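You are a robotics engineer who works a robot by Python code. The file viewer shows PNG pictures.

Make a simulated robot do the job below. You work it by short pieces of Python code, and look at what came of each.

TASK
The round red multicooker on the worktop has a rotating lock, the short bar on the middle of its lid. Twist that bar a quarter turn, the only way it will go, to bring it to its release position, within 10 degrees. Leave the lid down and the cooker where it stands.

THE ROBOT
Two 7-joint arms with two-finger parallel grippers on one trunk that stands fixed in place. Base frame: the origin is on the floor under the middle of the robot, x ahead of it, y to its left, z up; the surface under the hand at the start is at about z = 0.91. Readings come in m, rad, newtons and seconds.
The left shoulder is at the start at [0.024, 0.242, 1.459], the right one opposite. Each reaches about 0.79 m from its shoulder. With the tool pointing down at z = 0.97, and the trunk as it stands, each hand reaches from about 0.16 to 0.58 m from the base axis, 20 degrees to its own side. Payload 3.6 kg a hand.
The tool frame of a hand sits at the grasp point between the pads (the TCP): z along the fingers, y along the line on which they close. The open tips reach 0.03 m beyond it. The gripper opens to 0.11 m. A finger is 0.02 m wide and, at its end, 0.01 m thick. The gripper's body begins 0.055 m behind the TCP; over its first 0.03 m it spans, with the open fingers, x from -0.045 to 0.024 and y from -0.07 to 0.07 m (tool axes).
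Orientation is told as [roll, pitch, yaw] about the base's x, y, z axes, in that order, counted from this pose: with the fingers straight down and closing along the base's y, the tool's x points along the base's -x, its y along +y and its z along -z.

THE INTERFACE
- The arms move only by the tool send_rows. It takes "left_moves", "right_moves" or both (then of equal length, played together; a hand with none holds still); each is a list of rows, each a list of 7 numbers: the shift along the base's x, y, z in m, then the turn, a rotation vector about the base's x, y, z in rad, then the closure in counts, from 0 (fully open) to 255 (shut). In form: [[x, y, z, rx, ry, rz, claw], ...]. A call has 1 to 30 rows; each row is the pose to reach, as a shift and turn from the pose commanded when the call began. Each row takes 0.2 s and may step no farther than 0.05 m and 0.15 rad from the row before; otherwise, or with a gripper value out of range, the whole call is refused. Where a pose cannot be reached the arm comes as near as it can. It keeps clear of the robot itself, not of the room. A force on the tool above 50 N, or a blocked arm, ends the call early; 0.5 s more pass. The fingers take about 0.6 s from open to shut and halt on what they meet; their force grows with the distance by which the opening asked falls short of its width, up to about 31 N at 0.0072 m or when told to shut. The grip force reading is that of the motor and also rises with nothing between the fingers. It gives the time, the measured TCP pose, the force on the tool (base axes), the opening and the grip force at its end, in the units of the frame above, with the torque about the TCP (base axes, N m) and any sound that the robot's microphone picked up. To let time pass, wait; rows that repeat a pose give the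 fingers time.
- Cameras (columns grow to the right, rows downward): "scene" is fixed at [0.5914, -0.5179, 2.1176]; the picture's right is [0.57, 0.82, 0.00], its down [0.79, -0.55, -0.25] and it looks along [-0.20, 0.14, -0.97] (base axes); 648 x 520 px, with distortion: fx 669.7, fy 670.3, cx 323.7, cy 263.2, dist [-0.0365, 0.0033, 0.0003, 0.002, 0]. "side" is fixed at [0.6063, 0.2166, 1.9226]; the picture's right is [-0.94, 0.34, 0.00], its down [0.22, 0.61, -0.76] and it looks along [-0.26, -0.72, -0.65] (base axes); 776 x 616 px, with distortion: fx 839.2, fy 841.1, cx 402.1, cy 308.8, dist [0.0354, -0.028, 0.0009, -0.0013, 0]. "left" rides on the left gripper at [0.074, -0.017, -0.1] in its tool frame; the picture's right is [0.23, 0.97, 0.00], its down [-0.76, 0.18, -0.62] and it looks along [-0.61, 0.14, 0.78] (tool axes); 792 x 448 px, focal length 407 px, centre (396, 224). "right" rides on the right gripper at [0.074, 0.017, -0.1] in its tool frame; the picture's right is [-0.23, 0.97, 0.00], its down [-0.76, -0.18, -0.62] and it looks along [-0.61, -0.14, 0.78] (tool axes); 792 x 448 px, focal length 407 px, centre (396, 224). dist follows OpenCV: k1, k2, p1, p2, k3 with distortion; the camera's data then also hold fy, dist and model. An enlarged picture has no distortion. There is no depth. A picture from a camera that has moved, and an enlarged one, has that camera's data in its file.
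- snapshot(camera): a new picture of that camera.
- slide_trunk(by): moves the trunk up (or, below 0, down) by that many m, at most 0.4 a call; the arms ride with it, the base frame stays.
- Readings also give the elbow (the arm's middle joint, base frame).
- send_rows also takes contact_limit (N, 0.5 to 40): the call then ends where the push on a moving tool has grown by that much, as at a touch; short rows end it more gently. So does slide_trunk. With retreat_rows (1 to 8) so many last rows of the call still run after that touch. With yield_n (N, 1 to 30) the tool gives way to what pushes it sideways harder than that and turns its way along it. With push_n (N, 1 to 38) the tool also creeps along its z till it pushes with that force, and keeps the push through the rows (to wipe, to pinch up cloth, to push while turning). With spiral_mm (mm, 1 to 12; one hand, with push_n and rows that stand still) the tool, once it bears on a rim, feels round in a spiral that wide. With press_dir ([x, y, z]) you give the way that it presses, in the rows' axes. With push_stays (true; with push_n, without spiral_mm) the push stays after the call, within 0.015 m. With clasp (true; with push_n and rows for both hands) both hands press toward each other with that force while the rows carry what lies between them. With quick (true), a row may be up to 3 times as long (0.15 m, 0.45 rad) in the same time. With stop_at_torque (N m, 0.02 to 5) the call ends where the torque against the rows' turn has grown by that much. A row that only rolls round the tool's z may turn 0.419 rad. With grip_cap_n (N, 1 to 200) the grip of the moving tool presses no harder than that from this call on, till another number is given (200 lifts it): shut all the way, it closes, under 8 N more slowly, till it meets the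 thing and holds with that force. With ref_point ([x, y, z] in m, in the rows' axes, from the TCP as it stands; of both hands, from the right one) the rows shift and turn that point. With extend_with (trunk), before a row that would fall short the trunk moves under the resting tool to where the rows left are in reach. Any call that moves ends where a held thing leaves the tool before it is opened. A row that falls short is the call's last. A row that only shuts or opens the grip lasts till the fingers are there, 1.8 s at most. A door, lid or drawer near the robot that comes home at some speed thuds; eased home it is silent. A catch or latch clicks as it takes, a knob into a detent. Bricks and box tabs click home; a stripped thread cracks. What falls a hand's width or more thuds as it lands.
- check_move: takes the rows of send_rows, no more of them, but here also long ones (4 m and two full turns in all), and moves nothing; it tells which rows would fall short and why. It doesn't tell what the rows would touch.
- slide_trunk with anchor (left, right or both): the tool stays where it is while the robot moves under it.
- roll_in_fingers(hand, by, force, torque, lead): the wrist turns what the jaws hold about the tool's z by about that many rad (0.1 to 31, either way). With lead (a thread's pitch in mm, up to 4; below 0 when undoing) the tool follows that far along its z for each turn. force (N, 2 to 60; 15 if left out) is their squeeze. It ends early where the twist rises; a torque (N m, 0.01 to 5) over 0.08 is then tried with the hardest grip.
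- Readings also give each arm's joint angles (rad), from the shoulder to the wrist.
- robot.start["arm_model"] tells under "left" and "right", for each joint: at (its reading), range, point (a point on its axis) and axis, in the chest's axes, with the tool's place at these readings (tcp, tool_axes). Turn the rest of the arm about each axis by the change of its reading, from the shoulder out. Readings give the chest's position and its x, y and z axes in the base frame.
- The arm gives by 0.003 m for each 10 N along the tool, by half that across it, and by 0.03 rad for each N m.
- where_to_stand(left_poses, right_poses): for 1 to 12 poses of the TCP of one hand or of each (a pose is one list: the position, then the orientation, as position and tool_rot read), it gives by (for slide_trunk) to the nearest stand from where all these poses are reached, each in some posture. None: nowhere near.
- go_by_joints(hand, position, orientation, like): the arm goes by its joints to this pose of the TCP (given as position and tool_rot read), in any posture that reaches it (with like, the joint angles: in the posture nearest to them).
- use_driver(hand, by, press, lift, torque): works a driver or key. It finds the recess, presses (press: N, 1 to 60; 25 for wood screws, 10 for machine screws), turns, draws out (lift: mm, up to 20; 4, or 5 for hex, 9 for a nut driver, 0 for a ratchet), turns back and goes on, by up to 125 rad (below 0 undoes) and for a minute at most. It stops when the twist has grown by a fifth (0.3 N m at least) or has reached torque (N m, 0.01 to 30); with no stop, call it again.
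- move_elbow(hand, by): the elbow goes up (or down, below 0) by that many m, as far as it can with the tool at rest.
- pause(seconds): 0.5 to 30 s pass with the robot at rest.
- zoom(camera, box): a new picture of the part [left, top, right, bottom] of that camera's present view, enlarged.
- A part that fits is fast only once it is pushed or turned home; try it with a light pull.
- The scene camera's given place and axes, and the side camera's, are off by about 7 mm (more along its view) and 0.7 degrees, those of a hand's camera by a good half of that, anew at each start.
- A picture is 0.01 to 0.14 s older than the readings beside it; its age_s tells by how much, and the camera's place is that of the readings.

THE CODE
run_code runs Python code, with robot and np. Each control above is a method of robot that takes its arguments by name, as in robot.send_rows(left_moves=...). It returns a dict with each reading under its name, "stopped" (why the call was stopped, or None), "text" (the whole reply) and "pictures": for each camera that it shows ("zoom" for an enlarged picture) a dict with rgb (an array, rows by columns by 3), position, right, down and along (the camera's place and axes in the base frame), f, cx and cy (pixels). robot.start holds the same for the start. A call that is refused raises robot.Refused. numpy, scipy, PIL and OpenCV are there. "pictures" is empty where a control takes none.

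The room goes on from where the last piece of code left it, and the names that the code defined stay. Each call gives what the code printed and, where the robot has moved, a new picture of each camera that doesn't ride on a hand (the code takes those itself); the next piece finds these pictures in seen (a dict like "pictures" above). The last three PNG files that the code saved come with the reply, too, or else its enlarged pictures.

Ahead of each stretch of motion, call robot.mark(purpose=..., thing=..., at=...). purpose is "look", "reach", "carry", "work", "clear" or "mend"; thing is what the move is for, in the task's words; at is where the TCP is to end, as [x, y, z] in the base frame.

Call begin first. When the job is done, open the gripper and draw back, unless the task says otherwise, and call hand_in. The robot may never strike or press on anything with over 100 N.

Request:
begin()

```text
The code runs in /workdir/runs/start0.
t: 0.0
left_position: [0.345, -0.0425, 1.5177]
left_tool_rot: [-0.002, 0.0, 0.001]
left_wrist_force: [-0.7, 0.1, 0.1]
left_torque: [-0.01, 0.02, -0.06]
left_width: 0.1102
left_finger_force: 0.2
left_joint angles: [2.251, 0.066, -1.587, 1.41, -1.628, 2.096, -2.473]
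left_elbow: [0.2672, 0.234, 1.6535]
right_position: [0.2679, -0.313, 1.4702]
right_tool_rot: [0.0, -0.001, -0.002]
right_wrist_force: [-0.6, -0.3, 0.0]
right_torque: [-0.03, 0.01, -0.01]
right_width: 0.1101
right_finger_force: 0.1
right_joint angles: [0.063, 2.176, 0.422, 2.204, -1.412, 1.874, -2.997]
right_elbow: [0.0415, -0.4923, 1.6468]
trunk travel left (down, up): [-0.573, 0.19]
chest position: [0.0052, -0.001, 1.459]
chest axes: [[0.9999, 0.0, -0.011], [0.0, 1.0, 0.0002], [0.011, -0.0002, 0.9999]]
at 0 s; pictures: scene, side
```

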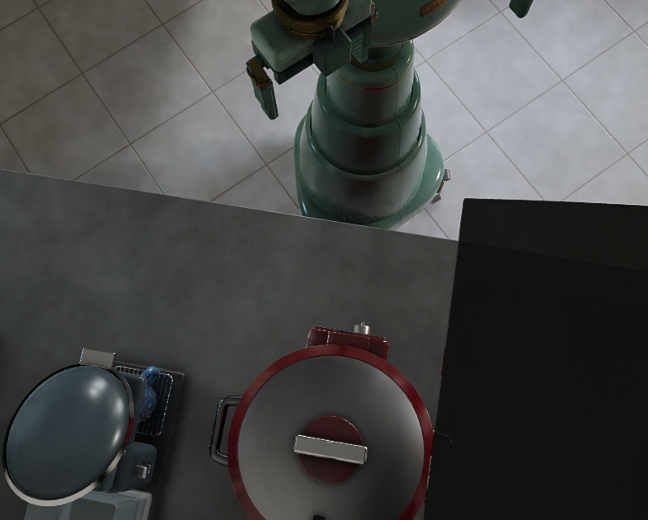

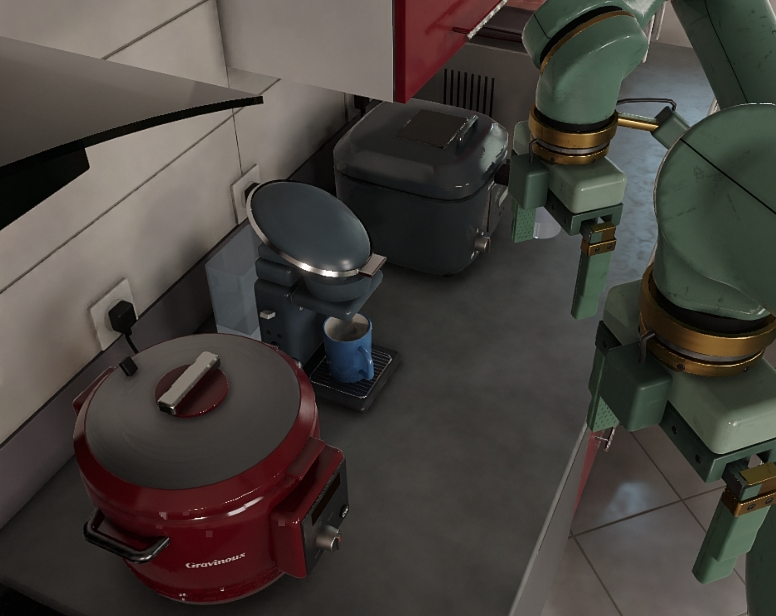

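```python
print(robot.start.keys())
for k,p in robot.start['pictures'].items():
    print(k,{a:(b if a!='rgb' else b.shape) for a,b in p.items()})
print(robot.start['arm_model'])
z1=robot.zoom(camera='scene',box=[270,395,390,505])
z2=robot.zoom(camera='side',box=[130,325,260,445])
for z in (z1,z2):
    p=z['pictures']['zoom'];print({a:(b if a!='rgb' else b.shape) for a,b in p.items()})
```

```text
dict_keys(['stopped', 'text', 't', 'left_position', 'left_tool_rot', 'left_wrist_force', 'left_torque', 'left_width', 'left_finger_force', 'left_joint angles', 'left_elbow', 'right_position', 'right_tool_rot', 'right_wrist_force', 'right_torque', 'right_width', 'right_finger_force', 'right_joint angles', 'right_elbow', 'trunk travel left (down, up)', 'chest position', 'chest axes', 'pictures', 'arm_model'])
scene {'position': array([ 0.5914, -0.5179,  2.1176]), 'right': array([0.5724, 0.82  , 0.    ]), 'down': array([ 0.7939, -0.5542, -0.2501]), 'along': array([-0.205 ,  0.1431, -0.9682]), 'f': 669.7, 'cx': 323.7, 'cy': 263.2, 'fy': 670.3, 'dist': array([-0.0365,  0.0033,  0.0003,  0.002 ,  0.    ]), 'model': 'radial', 'age_s': 0.08, 'rgb': (520, 648, 3)}
right {'position': array([ 0.1949, -0.2947,  1.5697]), 'right': array([2.278e-01, 9.737e-01, 3.000e-04]), 'down': array([ 0.7611, -0.1782,  0.6238]), 'along': array([ 0.6074, -0.1418, -0.7816]), 'f': 406.7, 'cx': 396.0, 'cy': 224.0, 'age_s': 0.019, 'rgb': (448, 792, 3)}
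left {'position': array([ 0.2731, -0.0591,  1.6167]), 'right': array([-0.2293,  0.9734, -0.0015]), 'down': array([0.762 , 0.1805, 0.6219]), 'along': array([ 0.6056,  0.1416, -0.783 ]), 'f': 406.7, 'cx': 396.0, 'cy': 224.0, 'age_s': 0.04, 'rgb': (448, 792, 3)}
side {'position': array([0.6063, 0.2166, 1.9226]), 'right': array([-0.9421,  0.3353,  0.    ]), 'down': array([ 0.217 ,  0.6095, -0.7625]), 'along': array([-0.2557, -0.7183, -0.647 ]), 'f': 839.2, 'cx': 402.1, 'cy': 308.8, 'fy': 841.1, 'dist': array([ 0.0354, -0.028 ,  0.0009, -0.0013,  0.    ]), 'model': 'radial', 'age_s': 0.082, 'rgb': (616, 776, 3)}
{'left': {'at': [2.25078, 0.06702, -1.58685, 1.41005, -1.62769, 2.09684, -2.47348], 'range': [[-1.15192, 2.96706], [-0.40143, 2.56563], [-2.56563, 2.56563], [0.03491, 2.51327], [-2.86234, 2.86234], [-2.86234, 2.86234], [-3.00197, 3.00197]], 'point': [[0.0196, 0.1739, 0.0002], [0.0196, 0.242, 0.0002], [0.0922, 0.2482, 0.059], [0.2634, 0.2338, 0.1969], [0.3025, 0.1506, 0.2268], [0.3388, -0.0401, 0.2522], [0.3394, -0.0402, 0.1972]], 'axis': [[0.0, -1.0, 0.0002], [-0.629, 0.0001, 0.7774], [-0.7756, -0.0671, -0.6276], [0.6281, 0.0159, -0.7779], [-0.1855, 0.974, -0.1298], [0.5296, 0.6817, 0.5049], [-0.0108, 0.0016, 0.9999]], 'slides': [False, False, False, False, False, False, False], 'tcp': [0.3409, -0.0404, 0.0622], 'tool_axes': [[-0.9999, -0.0021, -0.0108], [-0.0021, 1.0, -0.0016], [0.0108, -0.0016, -0.9999]]}, 'right': {'at': [0.06336, 2.17573, 0.42307, 2.20418, -1.41267, 1.87431, -2.99708], 'range': [[-1.15192, 2.96706], [-0.40143, 2.56563], [-2.56563, 2.56563], [0.03491, 2.51327], [-2.86234, 2.86234], [-2.86234, 2.86234], [-3.00197, 3.00197]], 'point': [[0.0196, -0.1734, 0.0003], [0.0196, -0.2414, 0.0003], [0.0162, -0.3184, 0.0534], [0.0342, -0.4912, 0.1889], [0.1166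, -0.4443, 0.2075], [0.2611, -0.3121, 0.2041], [0.2617, -0.3121, 0.1491]], 'axis': [[0.0, -1.0, 0.0002], [-0.998, 0.0, -0.0636], [-0.0362, -0.8225, 0.5677], [-0.4575, 0.5187, 0.7223], [0.7376, 0.675, -0.0175], [-0.1181, 0.857, -0.5016], [0.0116, 0.0, -0.9999]], 'slides': [False, False, False, False, False, False, False], 'tcp': [0.2633, -0.3121, 0.0141], 'tool_axes': [[-0.9999, 0.0009, -0.0116], [0.0009, 1.0, 0.0], [0.0116, 0.0, -0.9999]]}}
{'position': array([ 0.5914, -0.5179,  2.1176]), 'right': array([0.5724, 0.82  , 0.    ]), 'down': array([ 0.7939, -0.5542, -0.2501]), 'along': array([-0.205 ,  0.1431, -0.9682]), 'f': 3136.1, 'cx': 295.0, 'cy': -617.5, 'age_s': 0.08, 'rgb': (520, 648, 3)}
{'position': array([0.6063, 0.2166, 1.9226]), 'right': array([-0.9421,  0.3353,  0.    ]), 'down': array([ 0.217 ,  0.6095, -0.7625]), 'along': array([-0.2557, -0.7183, -0.647 ]), 'f': 4325.2, 'cx': 1451.1, 'cy': -82.8, 'age_s': 0.082, 'rgb': (616, 776, 3)}
at 0 s; pictures: 002_zoom.png, 003_zoom.png
```

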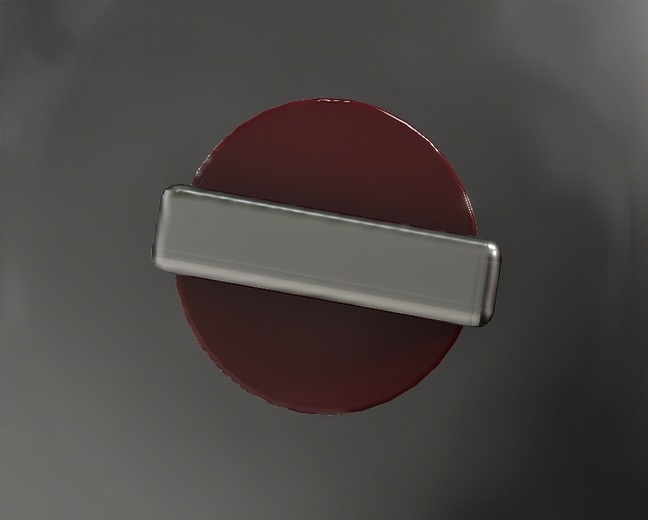

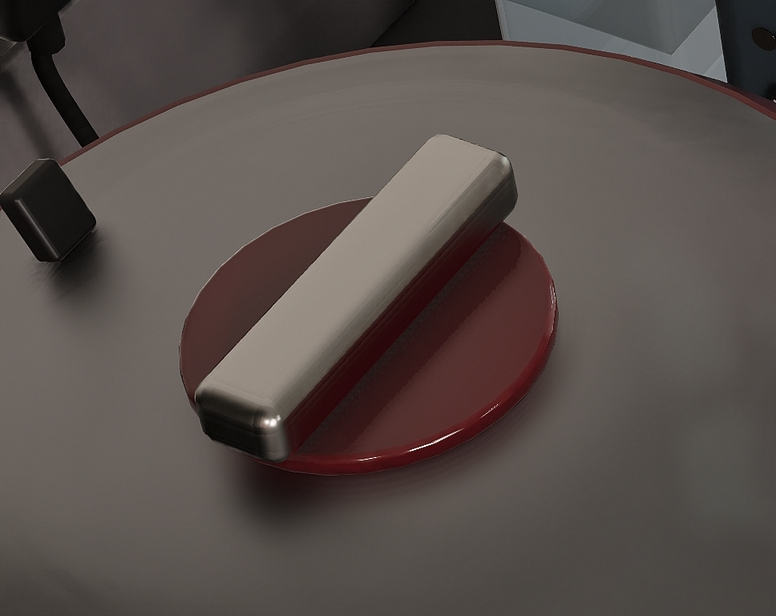

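```python
from PIL import Image
import cv2
def ray(p,u,v):
    if 'dist' in p:
        K=np.array([[p['f'],0,p['cx']],[0,p.get('fy',p['f']),p['cy']],[0,0,1]])
        x,y=cv2.undistortPoints(np.array([[[u,v]]],float),K,np.array(p['dist']))[0,0]
    else:
        x,y=(u-p['cx'])/p['f'],(v-p['cy'])/p['f']
    d=p['right']*x+p['down']*y+p['along']
    return np.array(p['position']),d/np.linalg.norm(d)
def tri(*rs):
    A=np.zeros((3,3));b=np.zeros(3)
    for o,d in rs:
        M=np.eye(3)-np.outer(d,d);A+=M;b+=M@o
    X=np.linalg.solve(A,b)
    return X,[round(float(np.linalg.norm(np.cross(X-o,d))),4) for o,d in rs]
def onz(r,z):
    o,d=r;return o+d*(z-o[2])/d[2]
def proj(p,X):
    v=np.array(X)-p['position'];z=v@p['along']
    return np.array([p['cx']+p['f']*(v@p['right'])/z,p['cy']+p['f']*(v@p['down'])/z])
a=z1['pictures']['zoom'];b=z2['pictures']['zoom']
for n,s,t in [('far -x',(172,190),(503,156)),('near -x',(492,246),(273,417)),('near +x',(480,316),(201,391)),('far +x',(162,257),(437,136)),('disc',(326,255),(368,328))]:
    print(n,tri(ray(a,*s),ray(b,*t)))
for c in ('left','right'):
    p=robot.snapshot(camera=c)['pictures'][c]
    Image.fromarray(p['rgb']).save(c+'0.png')
    globals()['p0'+c]=p
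```

```text
far -x (array([ 0.57026207, -0.54515367,  1.23023128]), [0.0013, 0.0013])
near -x (array([ 0.63237414, -0.48184801,  1.22810388]), [0.0015, 0.0015])
near +x (array([ 0.64581193, -0.49527358,  1.22784457]), [0.0011, 0.0011])
far +x (array([ 0.58343353, -0.55739121,  1.22996933]), [0.0012, 0.0012])
disc (array([ 0.60867103, -0.52047522,  1.21029518]), [0.0016, 0.0016])
at 0 s; pictures: left0.png, right0.png
```

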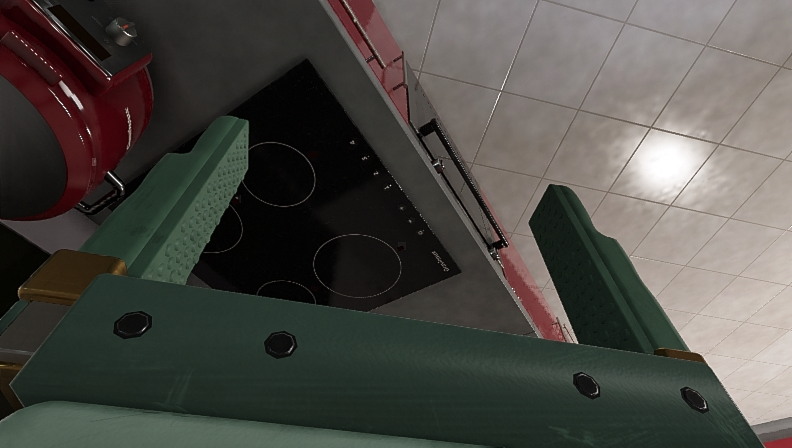

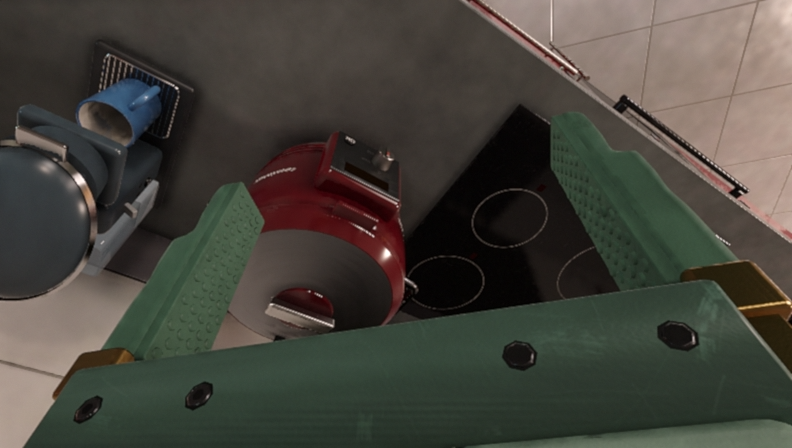

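```python
S=robot.start['pictures']
print('hood corner',tri(ray(S['scene'],464,199),ray(S['side'],262,98)))
hc=tri(ray(S['scene'],464,199),ray(S['side'],262,98))[0]
print(onz(ray(S['scene'],425,519),hc[2]),onz(ray(S['scene'],647,206),hc[2]))
for yaw in (-135,-45,45,135):
    try:
        r=robot.where_to_stand(right_poses=[[0.608,-0.520,1.243,0,0,np.radians(yaw)]])
        print(yaw,r['text'])
    except Exception as e: print(yaw,e)
z3=robot.zoom(camera='right',box=[240,270,370,350])
z4=robot.zoom(camera='side',box=[40,300,380,616])
z5=robot.zoom(camera='scene',box=[190,300,470,520])
```

```text
hood corner (array([ 0.51331166, -0.33604354,  1.65059935]), [0.0016, 0.0016])
[ 0.67319404 -0.49379615  1.65059935] [ 0.59370271 -0.22738821  1.65059935]
-135 by: None
-45 by: None
45 by: None
135 by: None
at 0 s; pictures: scene, side, 010_zoom.png, 011_zoom.png, 012_zoom.png
```

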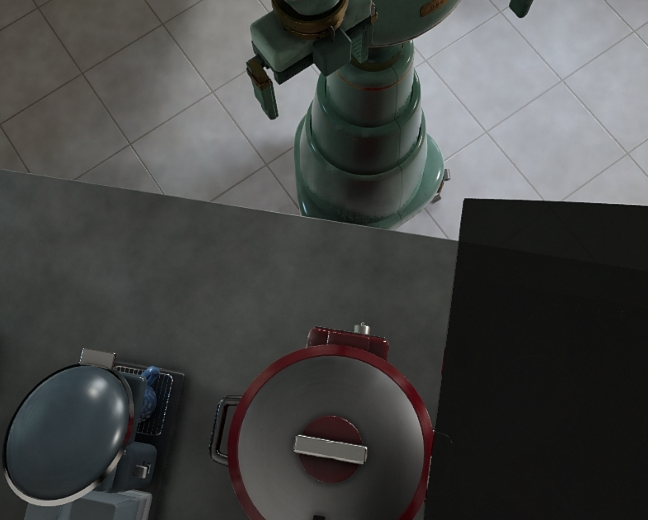

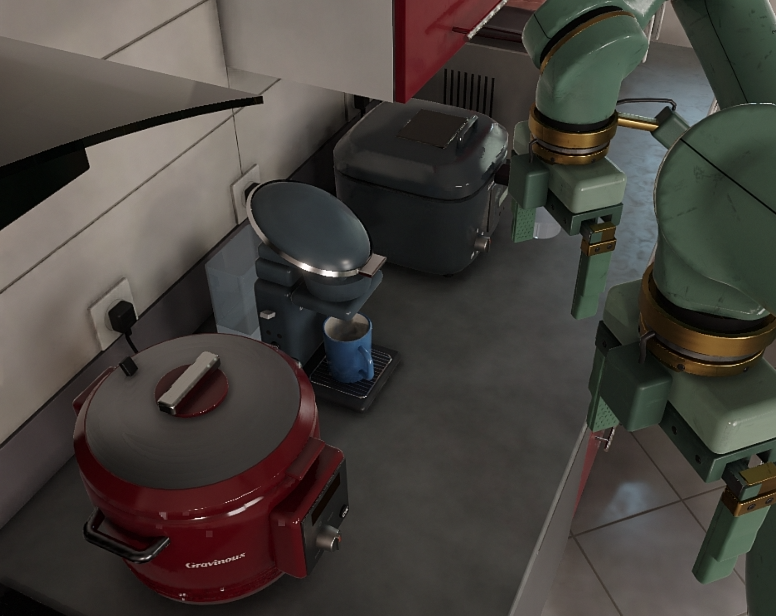

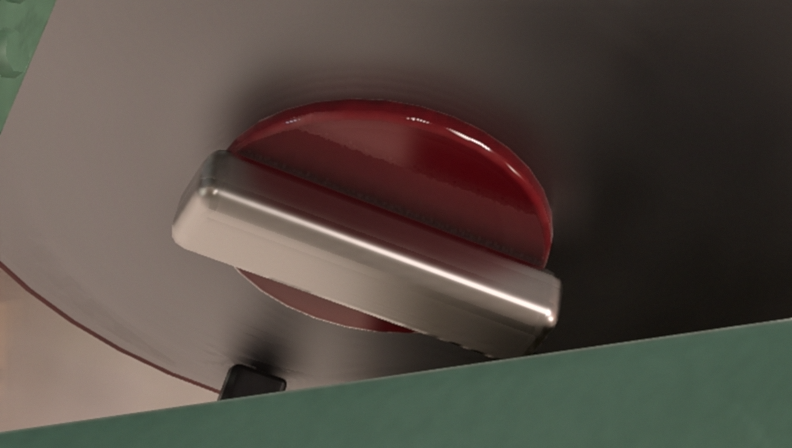

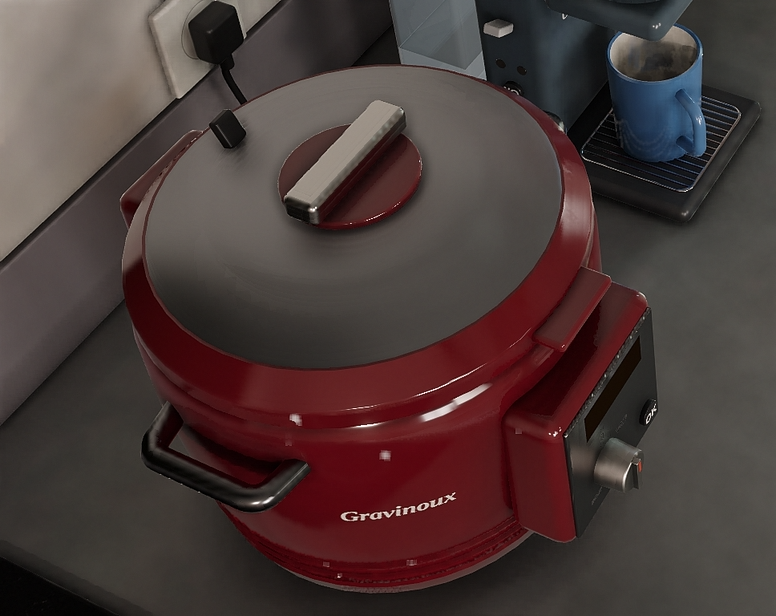

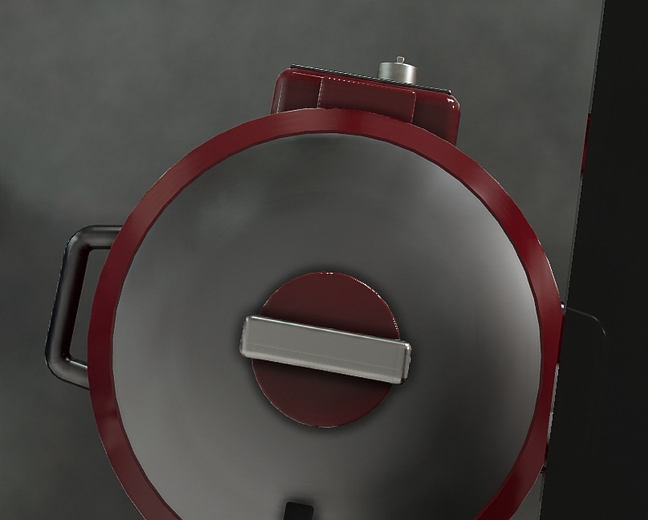

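```python
from scipy.spatial.transform import Rotation as Rot
from scipy.optimize import least_squares
c=z3['pictures']['zoom']
print(tri(ray(a,172,190),ray(b,503,156),ray(c,207,191)),tri(ray(a,492,246),ray(b,273,417),ray(c,552,321)),tri(ray(a,326,255),ray(b,368,328),ray(c,381,218)))
R0=np.diag([-1.,1,-1])
def Rof(rpy): return Rot.from_euler('xyz',rpy).as_matrix()@R0
def rpyof(R): return Rot.from_matrix(R@R0.T).as_euler('xyz')
M=robot.start['arm_model']['right']
chP=np.array(robot.start['chest position']);chR=np.array(robot.start['chest axes']).T
def fk(q,full=False):
    R=np.eye(3);t=np.zeros(3);pts=[]
    for i in range(7):
        ax=np.array(M['axis'][i]);ax/=np.linalg.norm(ax);p=np.array(M['point'][i])
        pts.append(chP+chR@(R@p+t))
        Ri=Rot.from_rotvec(ax*(q[i]-M['at'][i])).as_matrix()
        t=R@(p-Ri@p)+t;R=R@Ri
    P=chP+chR@(R@np.array(M['tcp'])+t);T=chR@R@np.array(M['tool_axes']).T
    return (P,T,pts) if full else (P,T)
print(fk(M['at']))
def toolR(yaw,th,phi):
    # yaw: nominal yaw (deg); th: lean (deg); phi: azimuth from the bar to the wrist
    yaw,th,phi=np.radians([yaw,th,phi])
    z=-np.array([np.sin(th)*np.cos(phi),np.sin(th)*np.sin(phi),np.cos(th)])
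    x0=-np.array([np.cos(yaw),np.sin(yaw),0])
    y=np.cross(z,x0);y/=np.linalg.norm(y)
    return np.column_stack([np.cross(y,z),y,z])
C=np.array([0.608,-0.520,1.221])
for th in (12,13,14,15,16,18,20):
    out=[]
    for yaw in (-135,-45,45,135):
        R=toolR(yaw,th,155);P=C-0.027*R[:,2]
        out.append(robot.where_to_stand(right_poses=[list(P)+list(rpyof(R))])['text'])
    print(th,np.linalg.norm(P-0.19*R[:,2]-fk(M['at'],True)[2][1]).round(4),out)
```

```text
(array([ 0.56803095, -0.54957805,  1.21932515]), [0.0052, 0.0051, 0.0053]) (array([ 0.63126819, -0.4851943 ,  1.21957041]), [0.0048, 0.0036, 0.0042]) (array([ 0.6070251 , -0.52458201,  1.20009059]), [0.0053, 0.0044, 0.0049])
(array([ 0.26862877, -0.31310282,  1.47013987]), array([[-9.9992761e-01,  8.9991000e-04,  5.9994000e-04],
       [ 9.0232000e-04,  1.0000000e+00,  1.9998000e-04],
       [-5.9976000e-04,  1.9010000e-04, -9.9992761e-01]]))
12 0.6013 ['by: None', 'by: None', 'by: None', 'by: None']
13 0.5977 ['by: None', 'by: None', 'by: None', 'by: None']
14 0.594 ['by: None', 'by: None', 'by: None', 'by: None']
15 0.5904 ['by: None', 'by: None', 'by: None', 'by: None']
16 0.5868 ['by: None', 'by: None', 'by: None', 'by: None']
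18 0.5797 ['by: None', 'by: None', 'by: None', 'by: None']
20 0.5727 ['by: -0.1', 'by: -0.1', 'by: -0.1', 'by: -0.1']
at 0 s; pictures: scene, side
```

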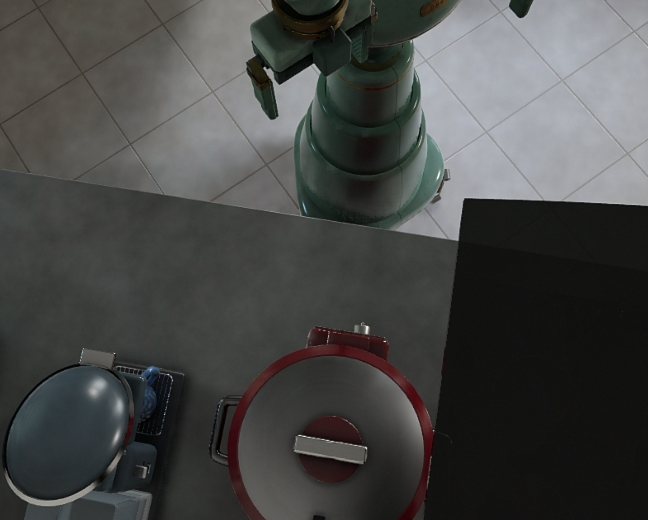

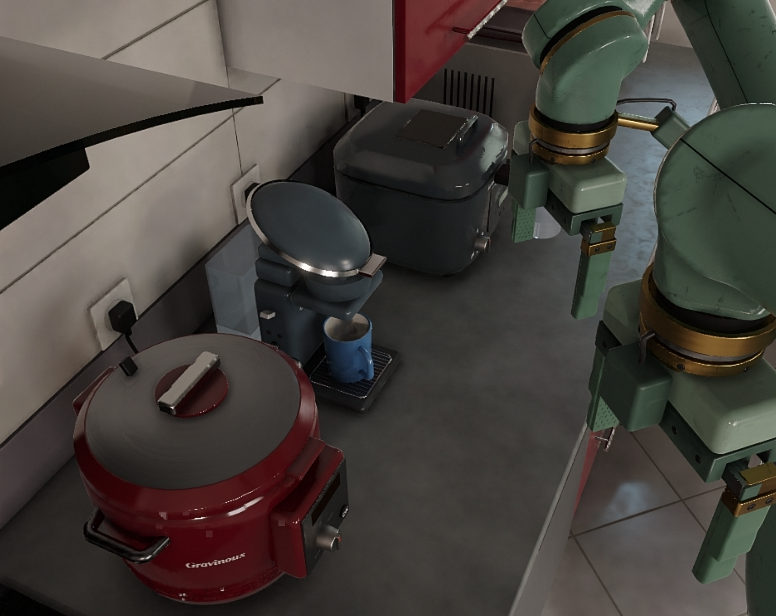

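```python
from scipy.spatial.transform import Slerp
P0=np.array(robot.start['right_position']);T0=Rof(robot.start['right_tool_rot'])
def rows(poses,Pc,Tc):
    return [list(map(float,list(P-Pc)+list(Rot.from_matrix(T@Tc.T).as_rotvec())))+[int(g)] for P,T,g in poses]
C=np.array([0.607,-0.523,1.215])
def pose(yaw,th,phi,dz=0,g=100):
    R=toolR(yaw,th,phi);return (C-0.027*R[:,2]+[0,0,dz],R,g)
for th in (14,15,16,18,20,24):
    P1=pose(-135,th,155,0.05)[0]
    app=[(P0+(P1-P0)*s,toolR(-135*s,th*s,155),100) for s in (.25,.5,.75,1)]+[pose(-135,th,155)]
    for d in (1,-1):
        ps=app+[pose(-135+d*k,th,155) for k in (15,30,45,60,70,80,90,95)]
        try:
            r=robot.check_move(right_moves=rows(ps,P0,T0));print(th,d,r['text'])
        except Exception as e: print(th,d,'REF',e)
```

```text
14 1 right hand would fall short: row 4, 5, 6, 7, 8, 9, 10, 11, 12, 13 (row 4: joint 1, 2 at its end (1 is at the shoulder); short by 0.011 m and 0.052 rad; another posture of the arm reaches the last pose; with extend_with the robot looks for a place from which the rows are in reach)
14 -1 right hand would fall short: row 4, 5, 6, 7, 8, 9, 10, 11, 12, 13 (row 4: joint 1, 2 at its end (1 is at the shoulder); short by 0.011 m and 0.052 rad; another posture of the arm reaches the last pose; with extend_with the robot looks for a place from which the rows are in reach)
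15 1 right hand would fall short: row 4, 5, 6, 7, 8, 9, 10, 11, 12, 13 (row 4: joint 1, 2 at its end (1 is at the shoulder); short by 0.008 m and 0.035 rad; another posture of the arm reaches the last pose; with extend_with the robot looks for a place from which the rows are in reach)
15 -1 right hand would fall short: row 4, 5, 6, 7, 8, 9, 10, 11, 12, 13 (row 4: joint 1, 2 at its end (1 is at the shoulder); short by 0.008 m and 0.035 rad; another posture of the arm reaches the last pose; with extend_with the robot looks for a place from which the rows are in reach)
16 1 right hand would fall short: row 4, 5, 6, 7, 8, 9, 10, 11, 12, 13 (row 4: joint 1, 2 at its end (1 is at the shoulder); short by 0.004 m and 0.017 rad; another posture of the arm reaches the last pose; with extend_with the robot looks for a place from which the rows are in reach)
16 -1 right hand would fall short: row 4, 5, 6, 7, 8, 9, 10, 11, 12, 13 (row 4: joint 1, 2 at its end (1 is at the shoulder); short by 0.004 m and 0.017 rad; another posture of the arm reaches the last pose; with extend_with the robot looks for a place from which the rows are in reach)
18 1 right hand would fall short: row 5, 6, 7, 8, 9, 10, 11, 12, 13 (row 5: joint 1, 2 at its end (1 is at the shoulder); short by 0.027 m and 0.0 rad; another posture of the arm reaches the last pose; with extend_with the robot looks for a place from which the rows are in reach)
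18 -1 right hand would fall short: row 5, 6, 7, 8, 9, 10, 11, 12, 13 (row 5: joint 1, 2 at its end (1 is at the shoulder); short by 0.027 m and 0.0 rad; another posture of the arm reaches the last pose; with extend_with the robot looks for a place from which the rows are in reach)
20 1 right hand would fall short: row 5, 6, 7, 8, 9, 10, 11, 12, 13 (row 5: joint 1, 2 at its end (1 is at the shoulder); short by 0.011 m and 0.0 rad; another posture of the arm reaches the last pose; with extend_with the robot looks for a place from which the rows are in reach)
20 -1 right hand would fall short: row 5, 6, 7, 8, 9, 10, 11, 12, 13 (row 5: joint 1, 2 at its end (1 is at the shoulder); short by 0.011 m and 0.0 rad; another posture of the arm reaches the last pose; with extend_with the robot looks for a place from which the rows are in reach)
24 1 every row is in reach
24 -1 right hand would fall short: row 9 (row 9: joint 1, 2 at its end (1 is at the shoulder); short by 0.002 m and 5.376 rad; another posture of the arm reaches the last pose; with extend_with the robot looks for a place from which the rows are in reach)
at 0 s; pictures: scene, side
```

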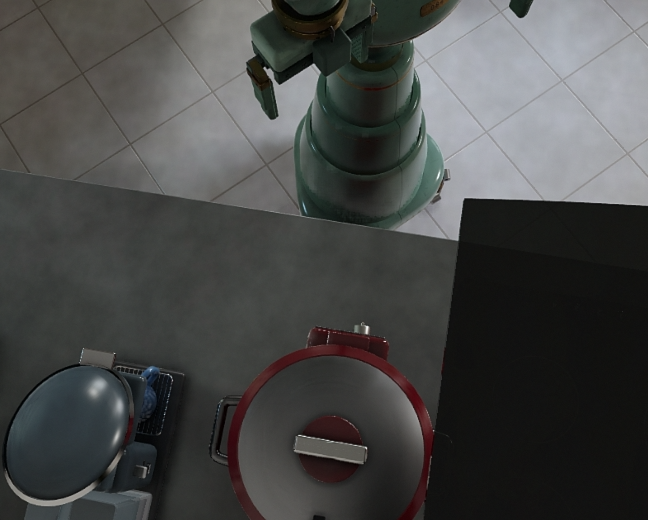

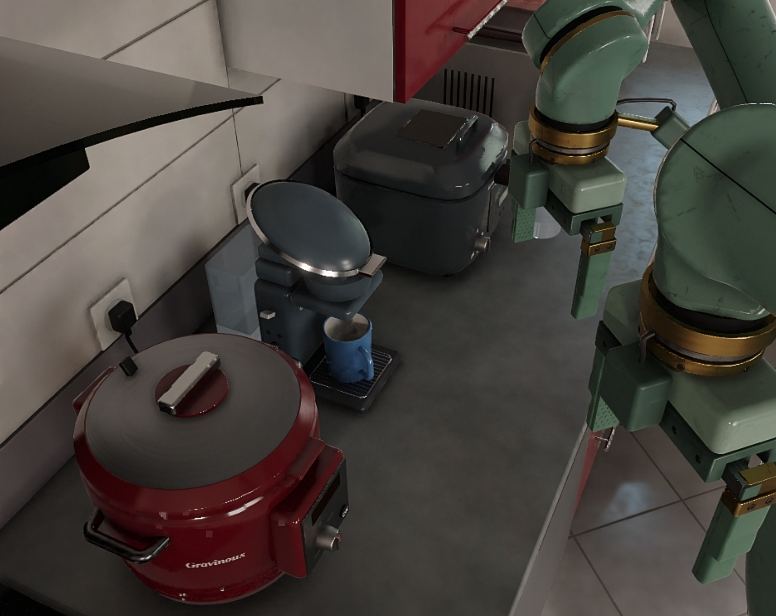

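```python
np.set_printoptions(precision=4,suppress=True,linewidth=160)
lo,hi=np.array(M['range']).T
def ik(P,T,q0,q3=None,w=0.002):
    def f(q):
        p,t=fk(q)
        r=list(p-P)+list(0.2*Rot.from_matrix(t@T.T).as_rotvec())+list(w*0.1*(q-q0))
        if q3 is not None: r.append(0.05*(q[2]-q3))
        return r
    l=lo.copy();h=hi.copy();l[6]=-9;h[6]=9
    s=least_squares(f,np.clip(q0,l+1e-3,h-1e-3),bounds=(l,h));return s.x,np.linalg.norm(s.fun[:6])
qs=np.array(M['at'])
for q3 in (0.2,0.6,1.0,1.4,1.8,2.2):
    for yaw in (-135,):
        P,T,_=pose(yaw,15.5,155,0.0)
        q,e=ik(P,T,np.array([1.5,0.6,q3,0.5,-q3,1.5,-1.6]),q3)
        print(q3,yaw,q,round(e,4),fk(q,True)[2][3])
# room: cabinet corner, wall
for nm,uv in [('cab',(395,100)),('cab2',(228,66))]:
    r=ray(S['side'],*uv);print(nm,[onz(r,z) for z in (1.35,1.4,1.45,1.5,1.55)])
print('edge',onz(ray(S['scene'],0,169),0.91),onz(ray(S['scene'],455,240),0.91))
print('wall foot',onz(ray(S['side'],0,520),0.91),onz(ray(S['side'],330,205),0.91))
print('coffee lid',tri(ray(S['scene'],98,350),ray(S['side'],380,266)))
```

```text
0.2 -135 [ 1.1925  0.41    0.2     0.6172  2.502   1.8982 -1.8677] 0.0 [ 0.2983 -0.372   1.3778]
0.6 -135 [ 1.2451  0.2935  0.6     0.6172  2.1123  1.8535 -1.9788] 0.0 [ 0.3102 -0.3484  1.3847]
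1.0 -135 [ 1.3399  0.2043  1.      0.6172  1.7539  1.7396 -2.0369] 0.0 [ 0.3204 -0.3297  1.4024]
1.4 -135 [ 1.4608  0.158   1.4     0.6172  1.415   1.5815 -2.0392] 0.0 [ 0.3268 -0.3198  1.4274]
1.8 -135 [ 1.5896  0.1618  1.8     0.6172  1.069   1.4074 -1.9878] 0.0 [ 0.3282 -0.3206  1.4548]
2.2 -135 [ 1.7078  0.2151  2.2     0.6173  0.686   1.2449 -1.8829] 0.0 [ 0.3244 -0.332   1.4797]
cab [array([ 0.2292, -0.8739,  1.35  ]), array([ 0.2621, -0.7787,  1.4   ]), array([ 0.2951, -0.6834,  1.45  ]), array([ 0.328 , -0.5882,  1.5   ]), array([ 0.3609, -0.493 ,  1.55  ])]
cab2 [array([ 0.4408, -1.0725,  1.35  ]), array([ 0.4553, -0.9599,  1.4   ]), array([ 0.4697, -0.8474,  1.45  ]), array([ 0.4842, -0.7348,  1.5   ]), array([ 0.4986, -0.6222,  1.55  ])]
edge [-0.183  -0.7502  0.91  ] [ 0.4401 -0.1113  0.91  ]
wall foot [ 0.9029 -0.6621  0.91  ] [ 0.2371 -1.2891  0.91  ]
coffee lid (array([ 0.3115, -0.7128,  1.1767]), [0.0017, 0.0017])
at 0 s; pictures: none, as the robot has not moved
```

```python
for th in (15.5,18):
  for q3 in (-0.6,-1.0,-1.4,-1.8,-2.2):
    P,T,_=pose(-135,th,155,0.0)
    q,e=ik(P,T,np.array([1.5,0.6,q3,0.5,-np.pi-q3,1.5,-1.6]),q3)
    P,T,_=pose(-45,th,155,0.0)
    q2,e2=ik(P,T,q-[0,0,0,0,0,0,1.5],q3)
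    print(th,q3,q,round(e,4),fk(q,True)[2][3],'ccw end q7',q2[6].round(3))
for th,ph in ((18,135),(22,135),(25,135),(20,155),(22,155),(22,180),(24,200)):
    P,T,_=pose(-45,th,ph,0.0)
    q2,e2=ik(P,T,np.array([1.5,0.6,-1.5,0.5,-1.6,1.5,-3]),-1.5);print(th,ph,q2,round(e2,4))
P,T,_=pose(-135,16,155,0.06)
qg,e=ik(P,T,np.array([1.5,0.6,-1.6,0.5,-1.5,1.5,-1.6]),-1.6);print(qg)
for s in np.linspace(0,1,11):
    p,t,pts=fk(qs+(qg-qs)*s,True);print(round(s,1),p,t[:,2],'elbow',pts[3],'wrist',pts[5])
```

```text
15.5 -0.6 [ 1.2588  0.662  -0.6958  0.6268 -2.8623  1.75   -1.544 ] 0.0018 [ 0.2762 -0.4194  1.3986] ccw end q7 -3.091
15.5 -1.0 [ 1.3395  0.7071 -1.      0.6175 -2.5892  1.6646 -1.4562] 0.0 [ 0.2744 -0.4264  1.4136] ccw end q7 -3.003
15.5 -1.4 [ 1.4604  0.7424 -1.4     0.6176 -2.2286  1.537  -1.366 ] 0.0 [ 0.2729 -0.4321  1.4338] ccw end q7 -2.913
15.5 -1.8 [ 1.5893  0.7397 -1.8     0.6177 -1.8708  1.4068 -1.311 ] 0.0 [ 0.2745 -0.4317  1.4543] ccw end q7 -2.858
15.5 -2.2 [ 1.7076  0.699  -2.2     0.6177 -1.4937  1.28   -1.2971] 0.0 [ 0.279  -0.4251  1.4739] ccw end q7 -2.844
18 -0.6 [ 1.1993  0.7012 -0.6749  0.7463 -2.8623  1.7396 -1.4923] 0.0015 [ 0.2654 -0.4297  1.3869] ccw end q7 -3.031
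18 -1.0 [ 1.2991  0.7609 -1.      0.7405 -2.5783  1.634  -1.3833] 0.0 [ 0.2625 -0.4397  1.4065] ccw end q7 -2.922
18 -1.4 [ 1.4436  0.801  -1.4     0.7406 -2.2383  1.4914 -1.2812] 0.0 [ 0.261  -0.4464  1.4312] ccw end q7 -2.82
18 -1.8 [ 1.5971  0.7979 -1.8     0.7407 -1.9029  1.3466 -1.2164] 0.0 [ 0.2631 -0.4459  1.4561] ccw end q7 -2.755
18 -2.2 [ 1.7386  0.7516 -2.2     0.7407 -1.5432  1.2018 -1.1945] 0.0 [ 0.2686 -0.4382  1.4803] ccw end q7 -2.733
18 135 [ 1.486   0.7394 -1.5     0.6873 -2.2864  1.5344 -2.8228] 0.0
22 135 [ 1.4698  0.8026 -1.5     0.8393 -2.3472  1.4915 -2.6985] 0.0
25 135 [ 1.457   0.8388 -1.5     0.9302 -2.3973  1.4628 -2.616 ] 0.0
20 155 [ 1.4734  0.8428 -1.5     0.8213 -2.1695  1.4164 -2.7311] 0.0
22 155 [ 1.4647  0.8763 -1.5     0.8914 -2.186   1.3781 -2.6661] 0.0
22 180 [ 1.4658  0.8905 -1.5     0.7965 -1.9421  1.326  -2.7963] 0.0
24 200 [ 1.4659  0.8471 -1.5     0.6099 -1.7387  1.3654 -3.0088] 0.0
[ 1.6378  0.7634 -1.6     0.6533 -2.1223  1.6055 -1.3775]
0.0 [ 0.2686 -0.3131  1.4701] [ 0.0006  0.0002 -0.9999] elbow [ 0.0415 -0.4922  1.6474] wrist [ 0.2685 -0.3131  1.6601]
0.1 [ 0.3044 -0.3689  1.4807] [ 0.1387  0.1471 -0.9793] elbow [ 0.0223 -0.5186  1.607 ] wrist [ 0.2781 -0.3969  1.6667]
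0.2 [ 0.3333 -0.4278  1.4721] [ 0.2535  0.2537 -0.9334] elbow [ 0.0163 -0.5381  1.5622] wrist [ 0.2852 -0.476   1.6495]
0.3 [ 0.3605 -0.4787  1.4437] [ 0.3315  0.3264 -0.8851] elbow [ 0.0241 -0.5502  1.5175] wrist [ 0.2975 -0.5407  1.6119]
0.4 [ 0.3901 -0.5136  1.4006] [ 0.3694  0.3727 -0.8512] elbow [ 0.0448 -0.5546  1.4772] wrist [ 0.3199 -0.5844  1.5623]
0.5 [ 0.4236 -0.5297  1.3513] [ 0.3704  0.3951 -0.8406] elbow [ 0.0765 -0.5511  1.4453] wrist [ 0.3532 -0.6048  1.5111]
0.6 [ 0.46   -0.5298  1.3054] [ 0.3428  0.3889 -0.855 ] elbow [ 0.1158 -0.5403  1.4247] wrist [ 0.3949 -0.6037  1.4679]
0.7 [ 0.4972 -0.5212  1.2709] [ 0.2998  0.3433 -0.89  ] elbow [ 0.1588 -0.5225  1.4172] wrist [ 0.4402 -0.5864  1.44  ]
0.8 [ 0.5335 -0.5125  1.2545] [ 0.2589  0.2463 -0.9339] elbow [ 0.2014 -0.4988  1.4234] wrist [ 0.4844 -0.5593  1.432 ]
0.9 [ 0.5683 -0.5111  1.2625] [ 0.2383  0.0913 -0.9668] elbow [ 0.2396 -0.4699  1.4423] wrist [ 0.5231 -0.5284  1.4462]
1.0 [ 0.6003 -0.5199  1.301 ] [ 0.2498 -0.1165 -0.9612] elbow [ 0.2701 -0.437   1.472 ] wrist [ 0.5528 -0.4977  1.4836]
at 0 s; pictures: none, as the robot has not moved
```

```python
def hover(back,up,th=16):
    P,T,_=pose(-135,th,155,0.0);return P-back*T[:,2]+[0,0,up],T
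for back,up,q3 in ((0.10,0,-1.8),(0.10,0,-2.1),(0.12,0,-1.8),(0.12,0,-2.1)):
    P,T=hover(back,up)
    qg,e=ik(P,T,np.array([1.5,0.6,q3,0.5,-1.5,1.5,-1.6]),q3);print(back,q3,qg,e)
    for s in np.linspace(0.3,1,8):
        p,t,pts=fk(qs+(qg-qs)*s,True)
        low=min((p+t@np.array([x,y,0.03]))[2] for x in(-.01,.01) for y in (-.065,.065))
        print('  ',round(s,1),p,'low tip',round(low,3),'r',np.hypot(*(p-C)[:2]).round(3),'hood',np.linalg.norm(pts[5]-hc).round(3))
```

```text
0.1 -1.8 [ 1.8106  0.8876 -1.8     0.9329 -2.0427  1.6351 -1.2457] 4.6766002974221357e-07
   0.3 [ 0.3437 -0.4603  1.4406] low tip 1.386 r 0.271 hood 0.292
   0.4 [ 0.3712 -0.488   1.4034] low tip 1.348 r 0.238 hood 0.312
   0.5 [ 0.4035 -0.4996  1.3626] low tip 1.311 r 0.205 hood 0.319
   0.6 [ 0.4391 -0.4983  1.3258] low tip 1.28 r 0.17 hood 0.315
   0.7 [ 0.4757 -0.4912  1.2993] low tip 1.259 r 0.135 hood 0.299
   0.8 [ 0.5116 -0.4865  1.2886] low tip 1.251 r 0.102 hood 0.274
   0.9 [ 0.5454 -0.4911  1.2991] low tip 1.259 r 0.069 hood 0.241
   1.0 [ 0.5753 -0.5082  1.3371] low tip 1.29 r 0.035 hood 0.2
0.1 -2.1 [ 1.9461  0.8528 -2.1     0.9329 -1.795   1.505  -1.2058] 5.381641007206393e-07
   0.3 [ 0.3427 -0.4523  1.4263] low tip 1.37 r 0.274 hood 0.296
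   0.4 [ 0.372  -0.4727  1.3847] low tip 1.33 r 0.24 hood 0.315
   0.5 [ 0.4059 -0.4764  1.3411] low tip 1.292 r 0.206 hood 0.322
   0.6 [ 0.4421 -0.4692  1.3034] low tip 1.262 r 0.174 hood 0.317
   0.7 [ 0.4781 -0.4604  1.2776] low tip 1.242 r 0.143 hood 0.301
   0.8 [ 0.5131 -0.4602  1.2698] low tip 1.236 r 0.113 hood 0.276
   0.9 [ 0.5463 -0.4757  1.2867] low tip 1.249 r 0.077 hood 0.243
   1.0 [ 0.5753 -0.5082  1.3371] low tip 1.29 r 0.035 hood 0.2
0.12 -1.8 [ 1.8526  0.8987 -1.8     0.9606 -2.0674  1.6875 -1.2562] 4.587434510033306e-07
   0.3 [ 0.3407 -0.459   1.4436] low tip 1.389 r 0.274 hood 0.292
   0.4 [ 0.3678 -0.4861  1.4084] low tip 1.353 r 0.242 hood 0.31
   0.5 [ 0.4001 -0.4973  1.37  ] low tip 1.318 r 0.208 hood 0.316
   0.6 [ 0.436  -0.496   1.3359] low tip 1.29 r 0.173 hood 0.309
   0.7 [ 0.4729 -0.4889  1.3122] low tip 1.272 r 0.138 hood 0.29
   0.8 [ 0.5087 -0.4843  1.3041] low tip 1.266 r 0.106 hood 0.263
   0.9 [ 0.542  -0.4888  1.3169] low tip 1.277 r 0.073 hood 0.227
   1.0 [ 0.5703 -0.5059  1.3563] low tip 1.31 r 0.041 hood 0.185
0.12 -2.1 [ 1.9917  0.8634 -2.1     0.9606 -1.8212  1.5542 -1.2128] 5.331192574716006e-07
   0.3 [ 0.34   -0.4511  1.4297] low tip 1.374 r 0.277 hood 0.295
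   0.4 [ 0.3691 -0.471   1.3902] low tip 1.335 r 0.244 hood 0.313
   0.5 [ 0.4031 -0.4744  1.3492] low tip 1.3 r 0.21 hood 0.317
   0.6 [ 0.4397 -0.467   1.3143] low tip 1.272 r 0.176 hood 0.309
   0.7 [ 0.4762 -0.4582  1.2914] low tip 1.255 r 0.146 hood 0.29
   0.8 [ 0.5111 -0.4579  1.286 ] low tip 1.252 r 0.116 hood 0.263
   0.9 [ 0.5435 -0.4733  1.305 ] low tip 1.267 r 0.081 hood 0.228
   1.0 [ 0.5703 -0.5059  1.3563] low tip 1.31 r 0.041 hood 0.185
at 0 s; pictures: none, as the robot has not moved
```

```python
Ph,Th=hover(0.12,0)
qg,e=ik(Ph,Th,np.array([1.5,0.6,-1.8,0.5,-1.5,1.5,-1.6]),-1.8)
robot.mark(purpose='reach',thing='lock bar on the multicooker lid',at=[float(v) for v in Ph])
r=robot.go_by_joints(hand='right',position=[float(v) for v in Ph],orientation=[float(v) for v in rpyof(Th)],like=[float(v) for v in qg])
print(r['text']);print(Ph,rpyof(Th))
rh=r
h1=robot.snapshot(camera='right')['pictures']['right']
Image.fromarray(h1['rgb']).save('h1.png')
print({k:v for k,v in h1.items() if k!='rgb'})
```

```text
t: 4.2
left_position: [0.3448, -0.0426, 1.5179]
left_tool_rot: [-0.002, 0.002, 0.001]
left_wrist_force: [-0.3, -0.5, 0.3]
left_torque: [-0.02, 0.01, 0.0]
left_width: 0.1102
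left_finger_force: 0.0
left_joint angles: [2.258, 0.066, -1.593, 1.407, -1.618, 2.094, -2.477]
left_elbow: [0.2676, 0.2335, 1.652]
right_position: [0.5699, -0.5058, 1.3569]
right_tool_rot: [0.264, 0.089, -2.33]
right_wrist_force: [0.9, 0.5, -0.3]
right_torque: [-0.01, 0.01, 0.03]
right_width: 0.1101
right_finger_force: 0.1
right_joint angles: [1.855, 0.895, -1.803, 0.953, -2.066, 1.689, -1.265]
right_elbow: [0.2342, -0.4695, 1.5086]
trunk travel left (down, up): [-0.573, 0.19]
chest position: [0.0047, -0.001, 1.4567]
chest axes: [[0.9999, 0.0, -0.0113], [0.0, 1.0, 0.0003], [0.0113, -0.0003, 0.9999]]
[ 0.5703 -0.5059  1.3563] [ 0.2643  0.0912 -2.3316]
{'position': array([ 0.6082, -0.4524,  1.4633]), 'right': array([ 0.5115, -0.8271,  0.2329]), 'down': array([-0.7986, -0.3575,  0.4842]), 'along': array([-0.3173, -0.4337, -0.8434]), 'f': 406.7, 'cx': 396.0, 'cy': 224.0, 'age_s': 0.017}
at 4 s; pictures: scene, side, h1.png
```

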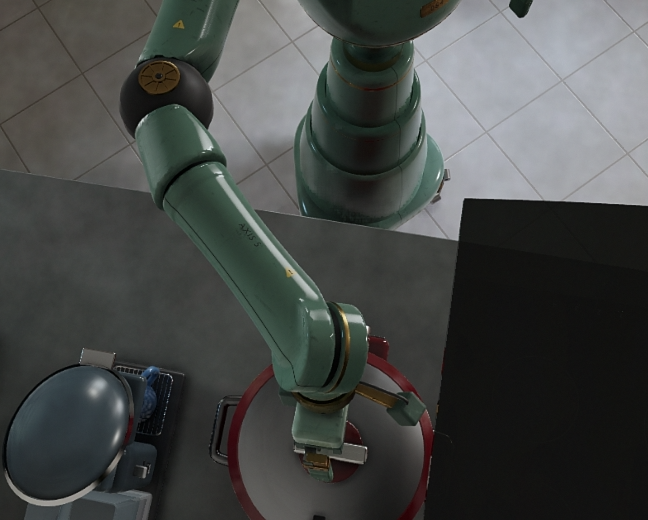

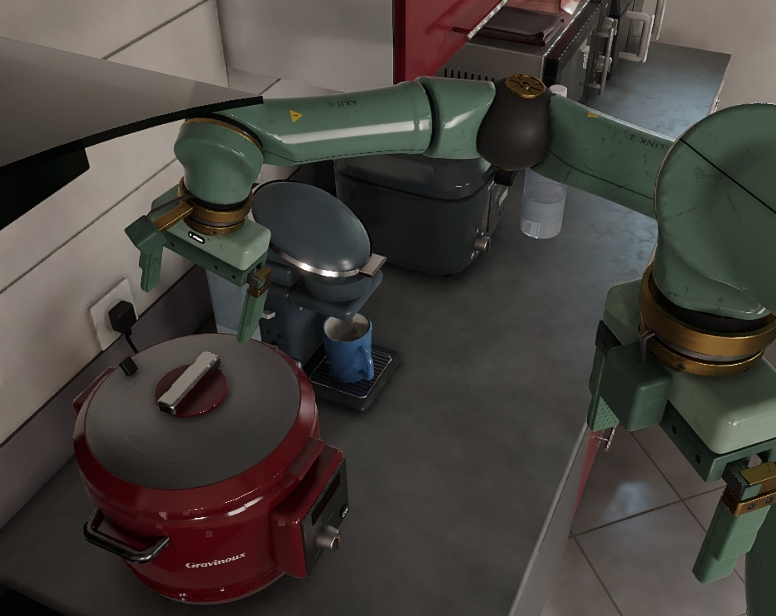

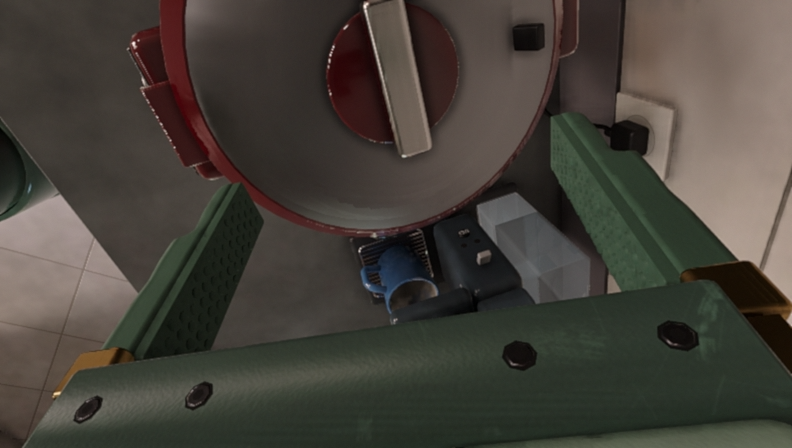

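```python
d=robot.zoom(camera='right',box=[300,0,490,170])['pictures']['zoom']
e_=robot.zoom(camera='right',box=[200,90,620,260])['pictures']['zoom']
f_=robot.zoom(camera='side',box=[110,240,300,430])['pictures']['zoom']
for p in (d,e_,f_): print({k:v for k,v in p.items() if k in('f','cx','cy')})
Pm=np.array(rh['right_position']);Tm=Rof(rh['right_tool_rot'])
for x in (-.01,.01):
    for y in (-.055,.055):
        X=Pm+Tm@np.array([x,y,0.03]);print(x,y,proj(e_,X),proj(f_,X))
```

```text
{'f': 1071.8, 'cx': 398.6, 'cy': 590.3}
{'f': 766.9, 'cx': 369.6, 'cy': 316.4}
{'f': 2729.8, 'cx': 1026.3, 'cy': 223.0}
-0.01 -0.055 [126.2736 301.5934] [535.7305 297.6573]
-0.01 0.055 [660.1466 198.3258] [262.0312 146.0885]
0.01 -0.055 [ 83.5534 222.5198] [502.9726 330.6079]
0.01 0.055 [660.527  100.8726] [225.3475 175.9658]
at 4 s; pictures: 059_zoom.png, 060_zoom.png, 061_zoom.png
```

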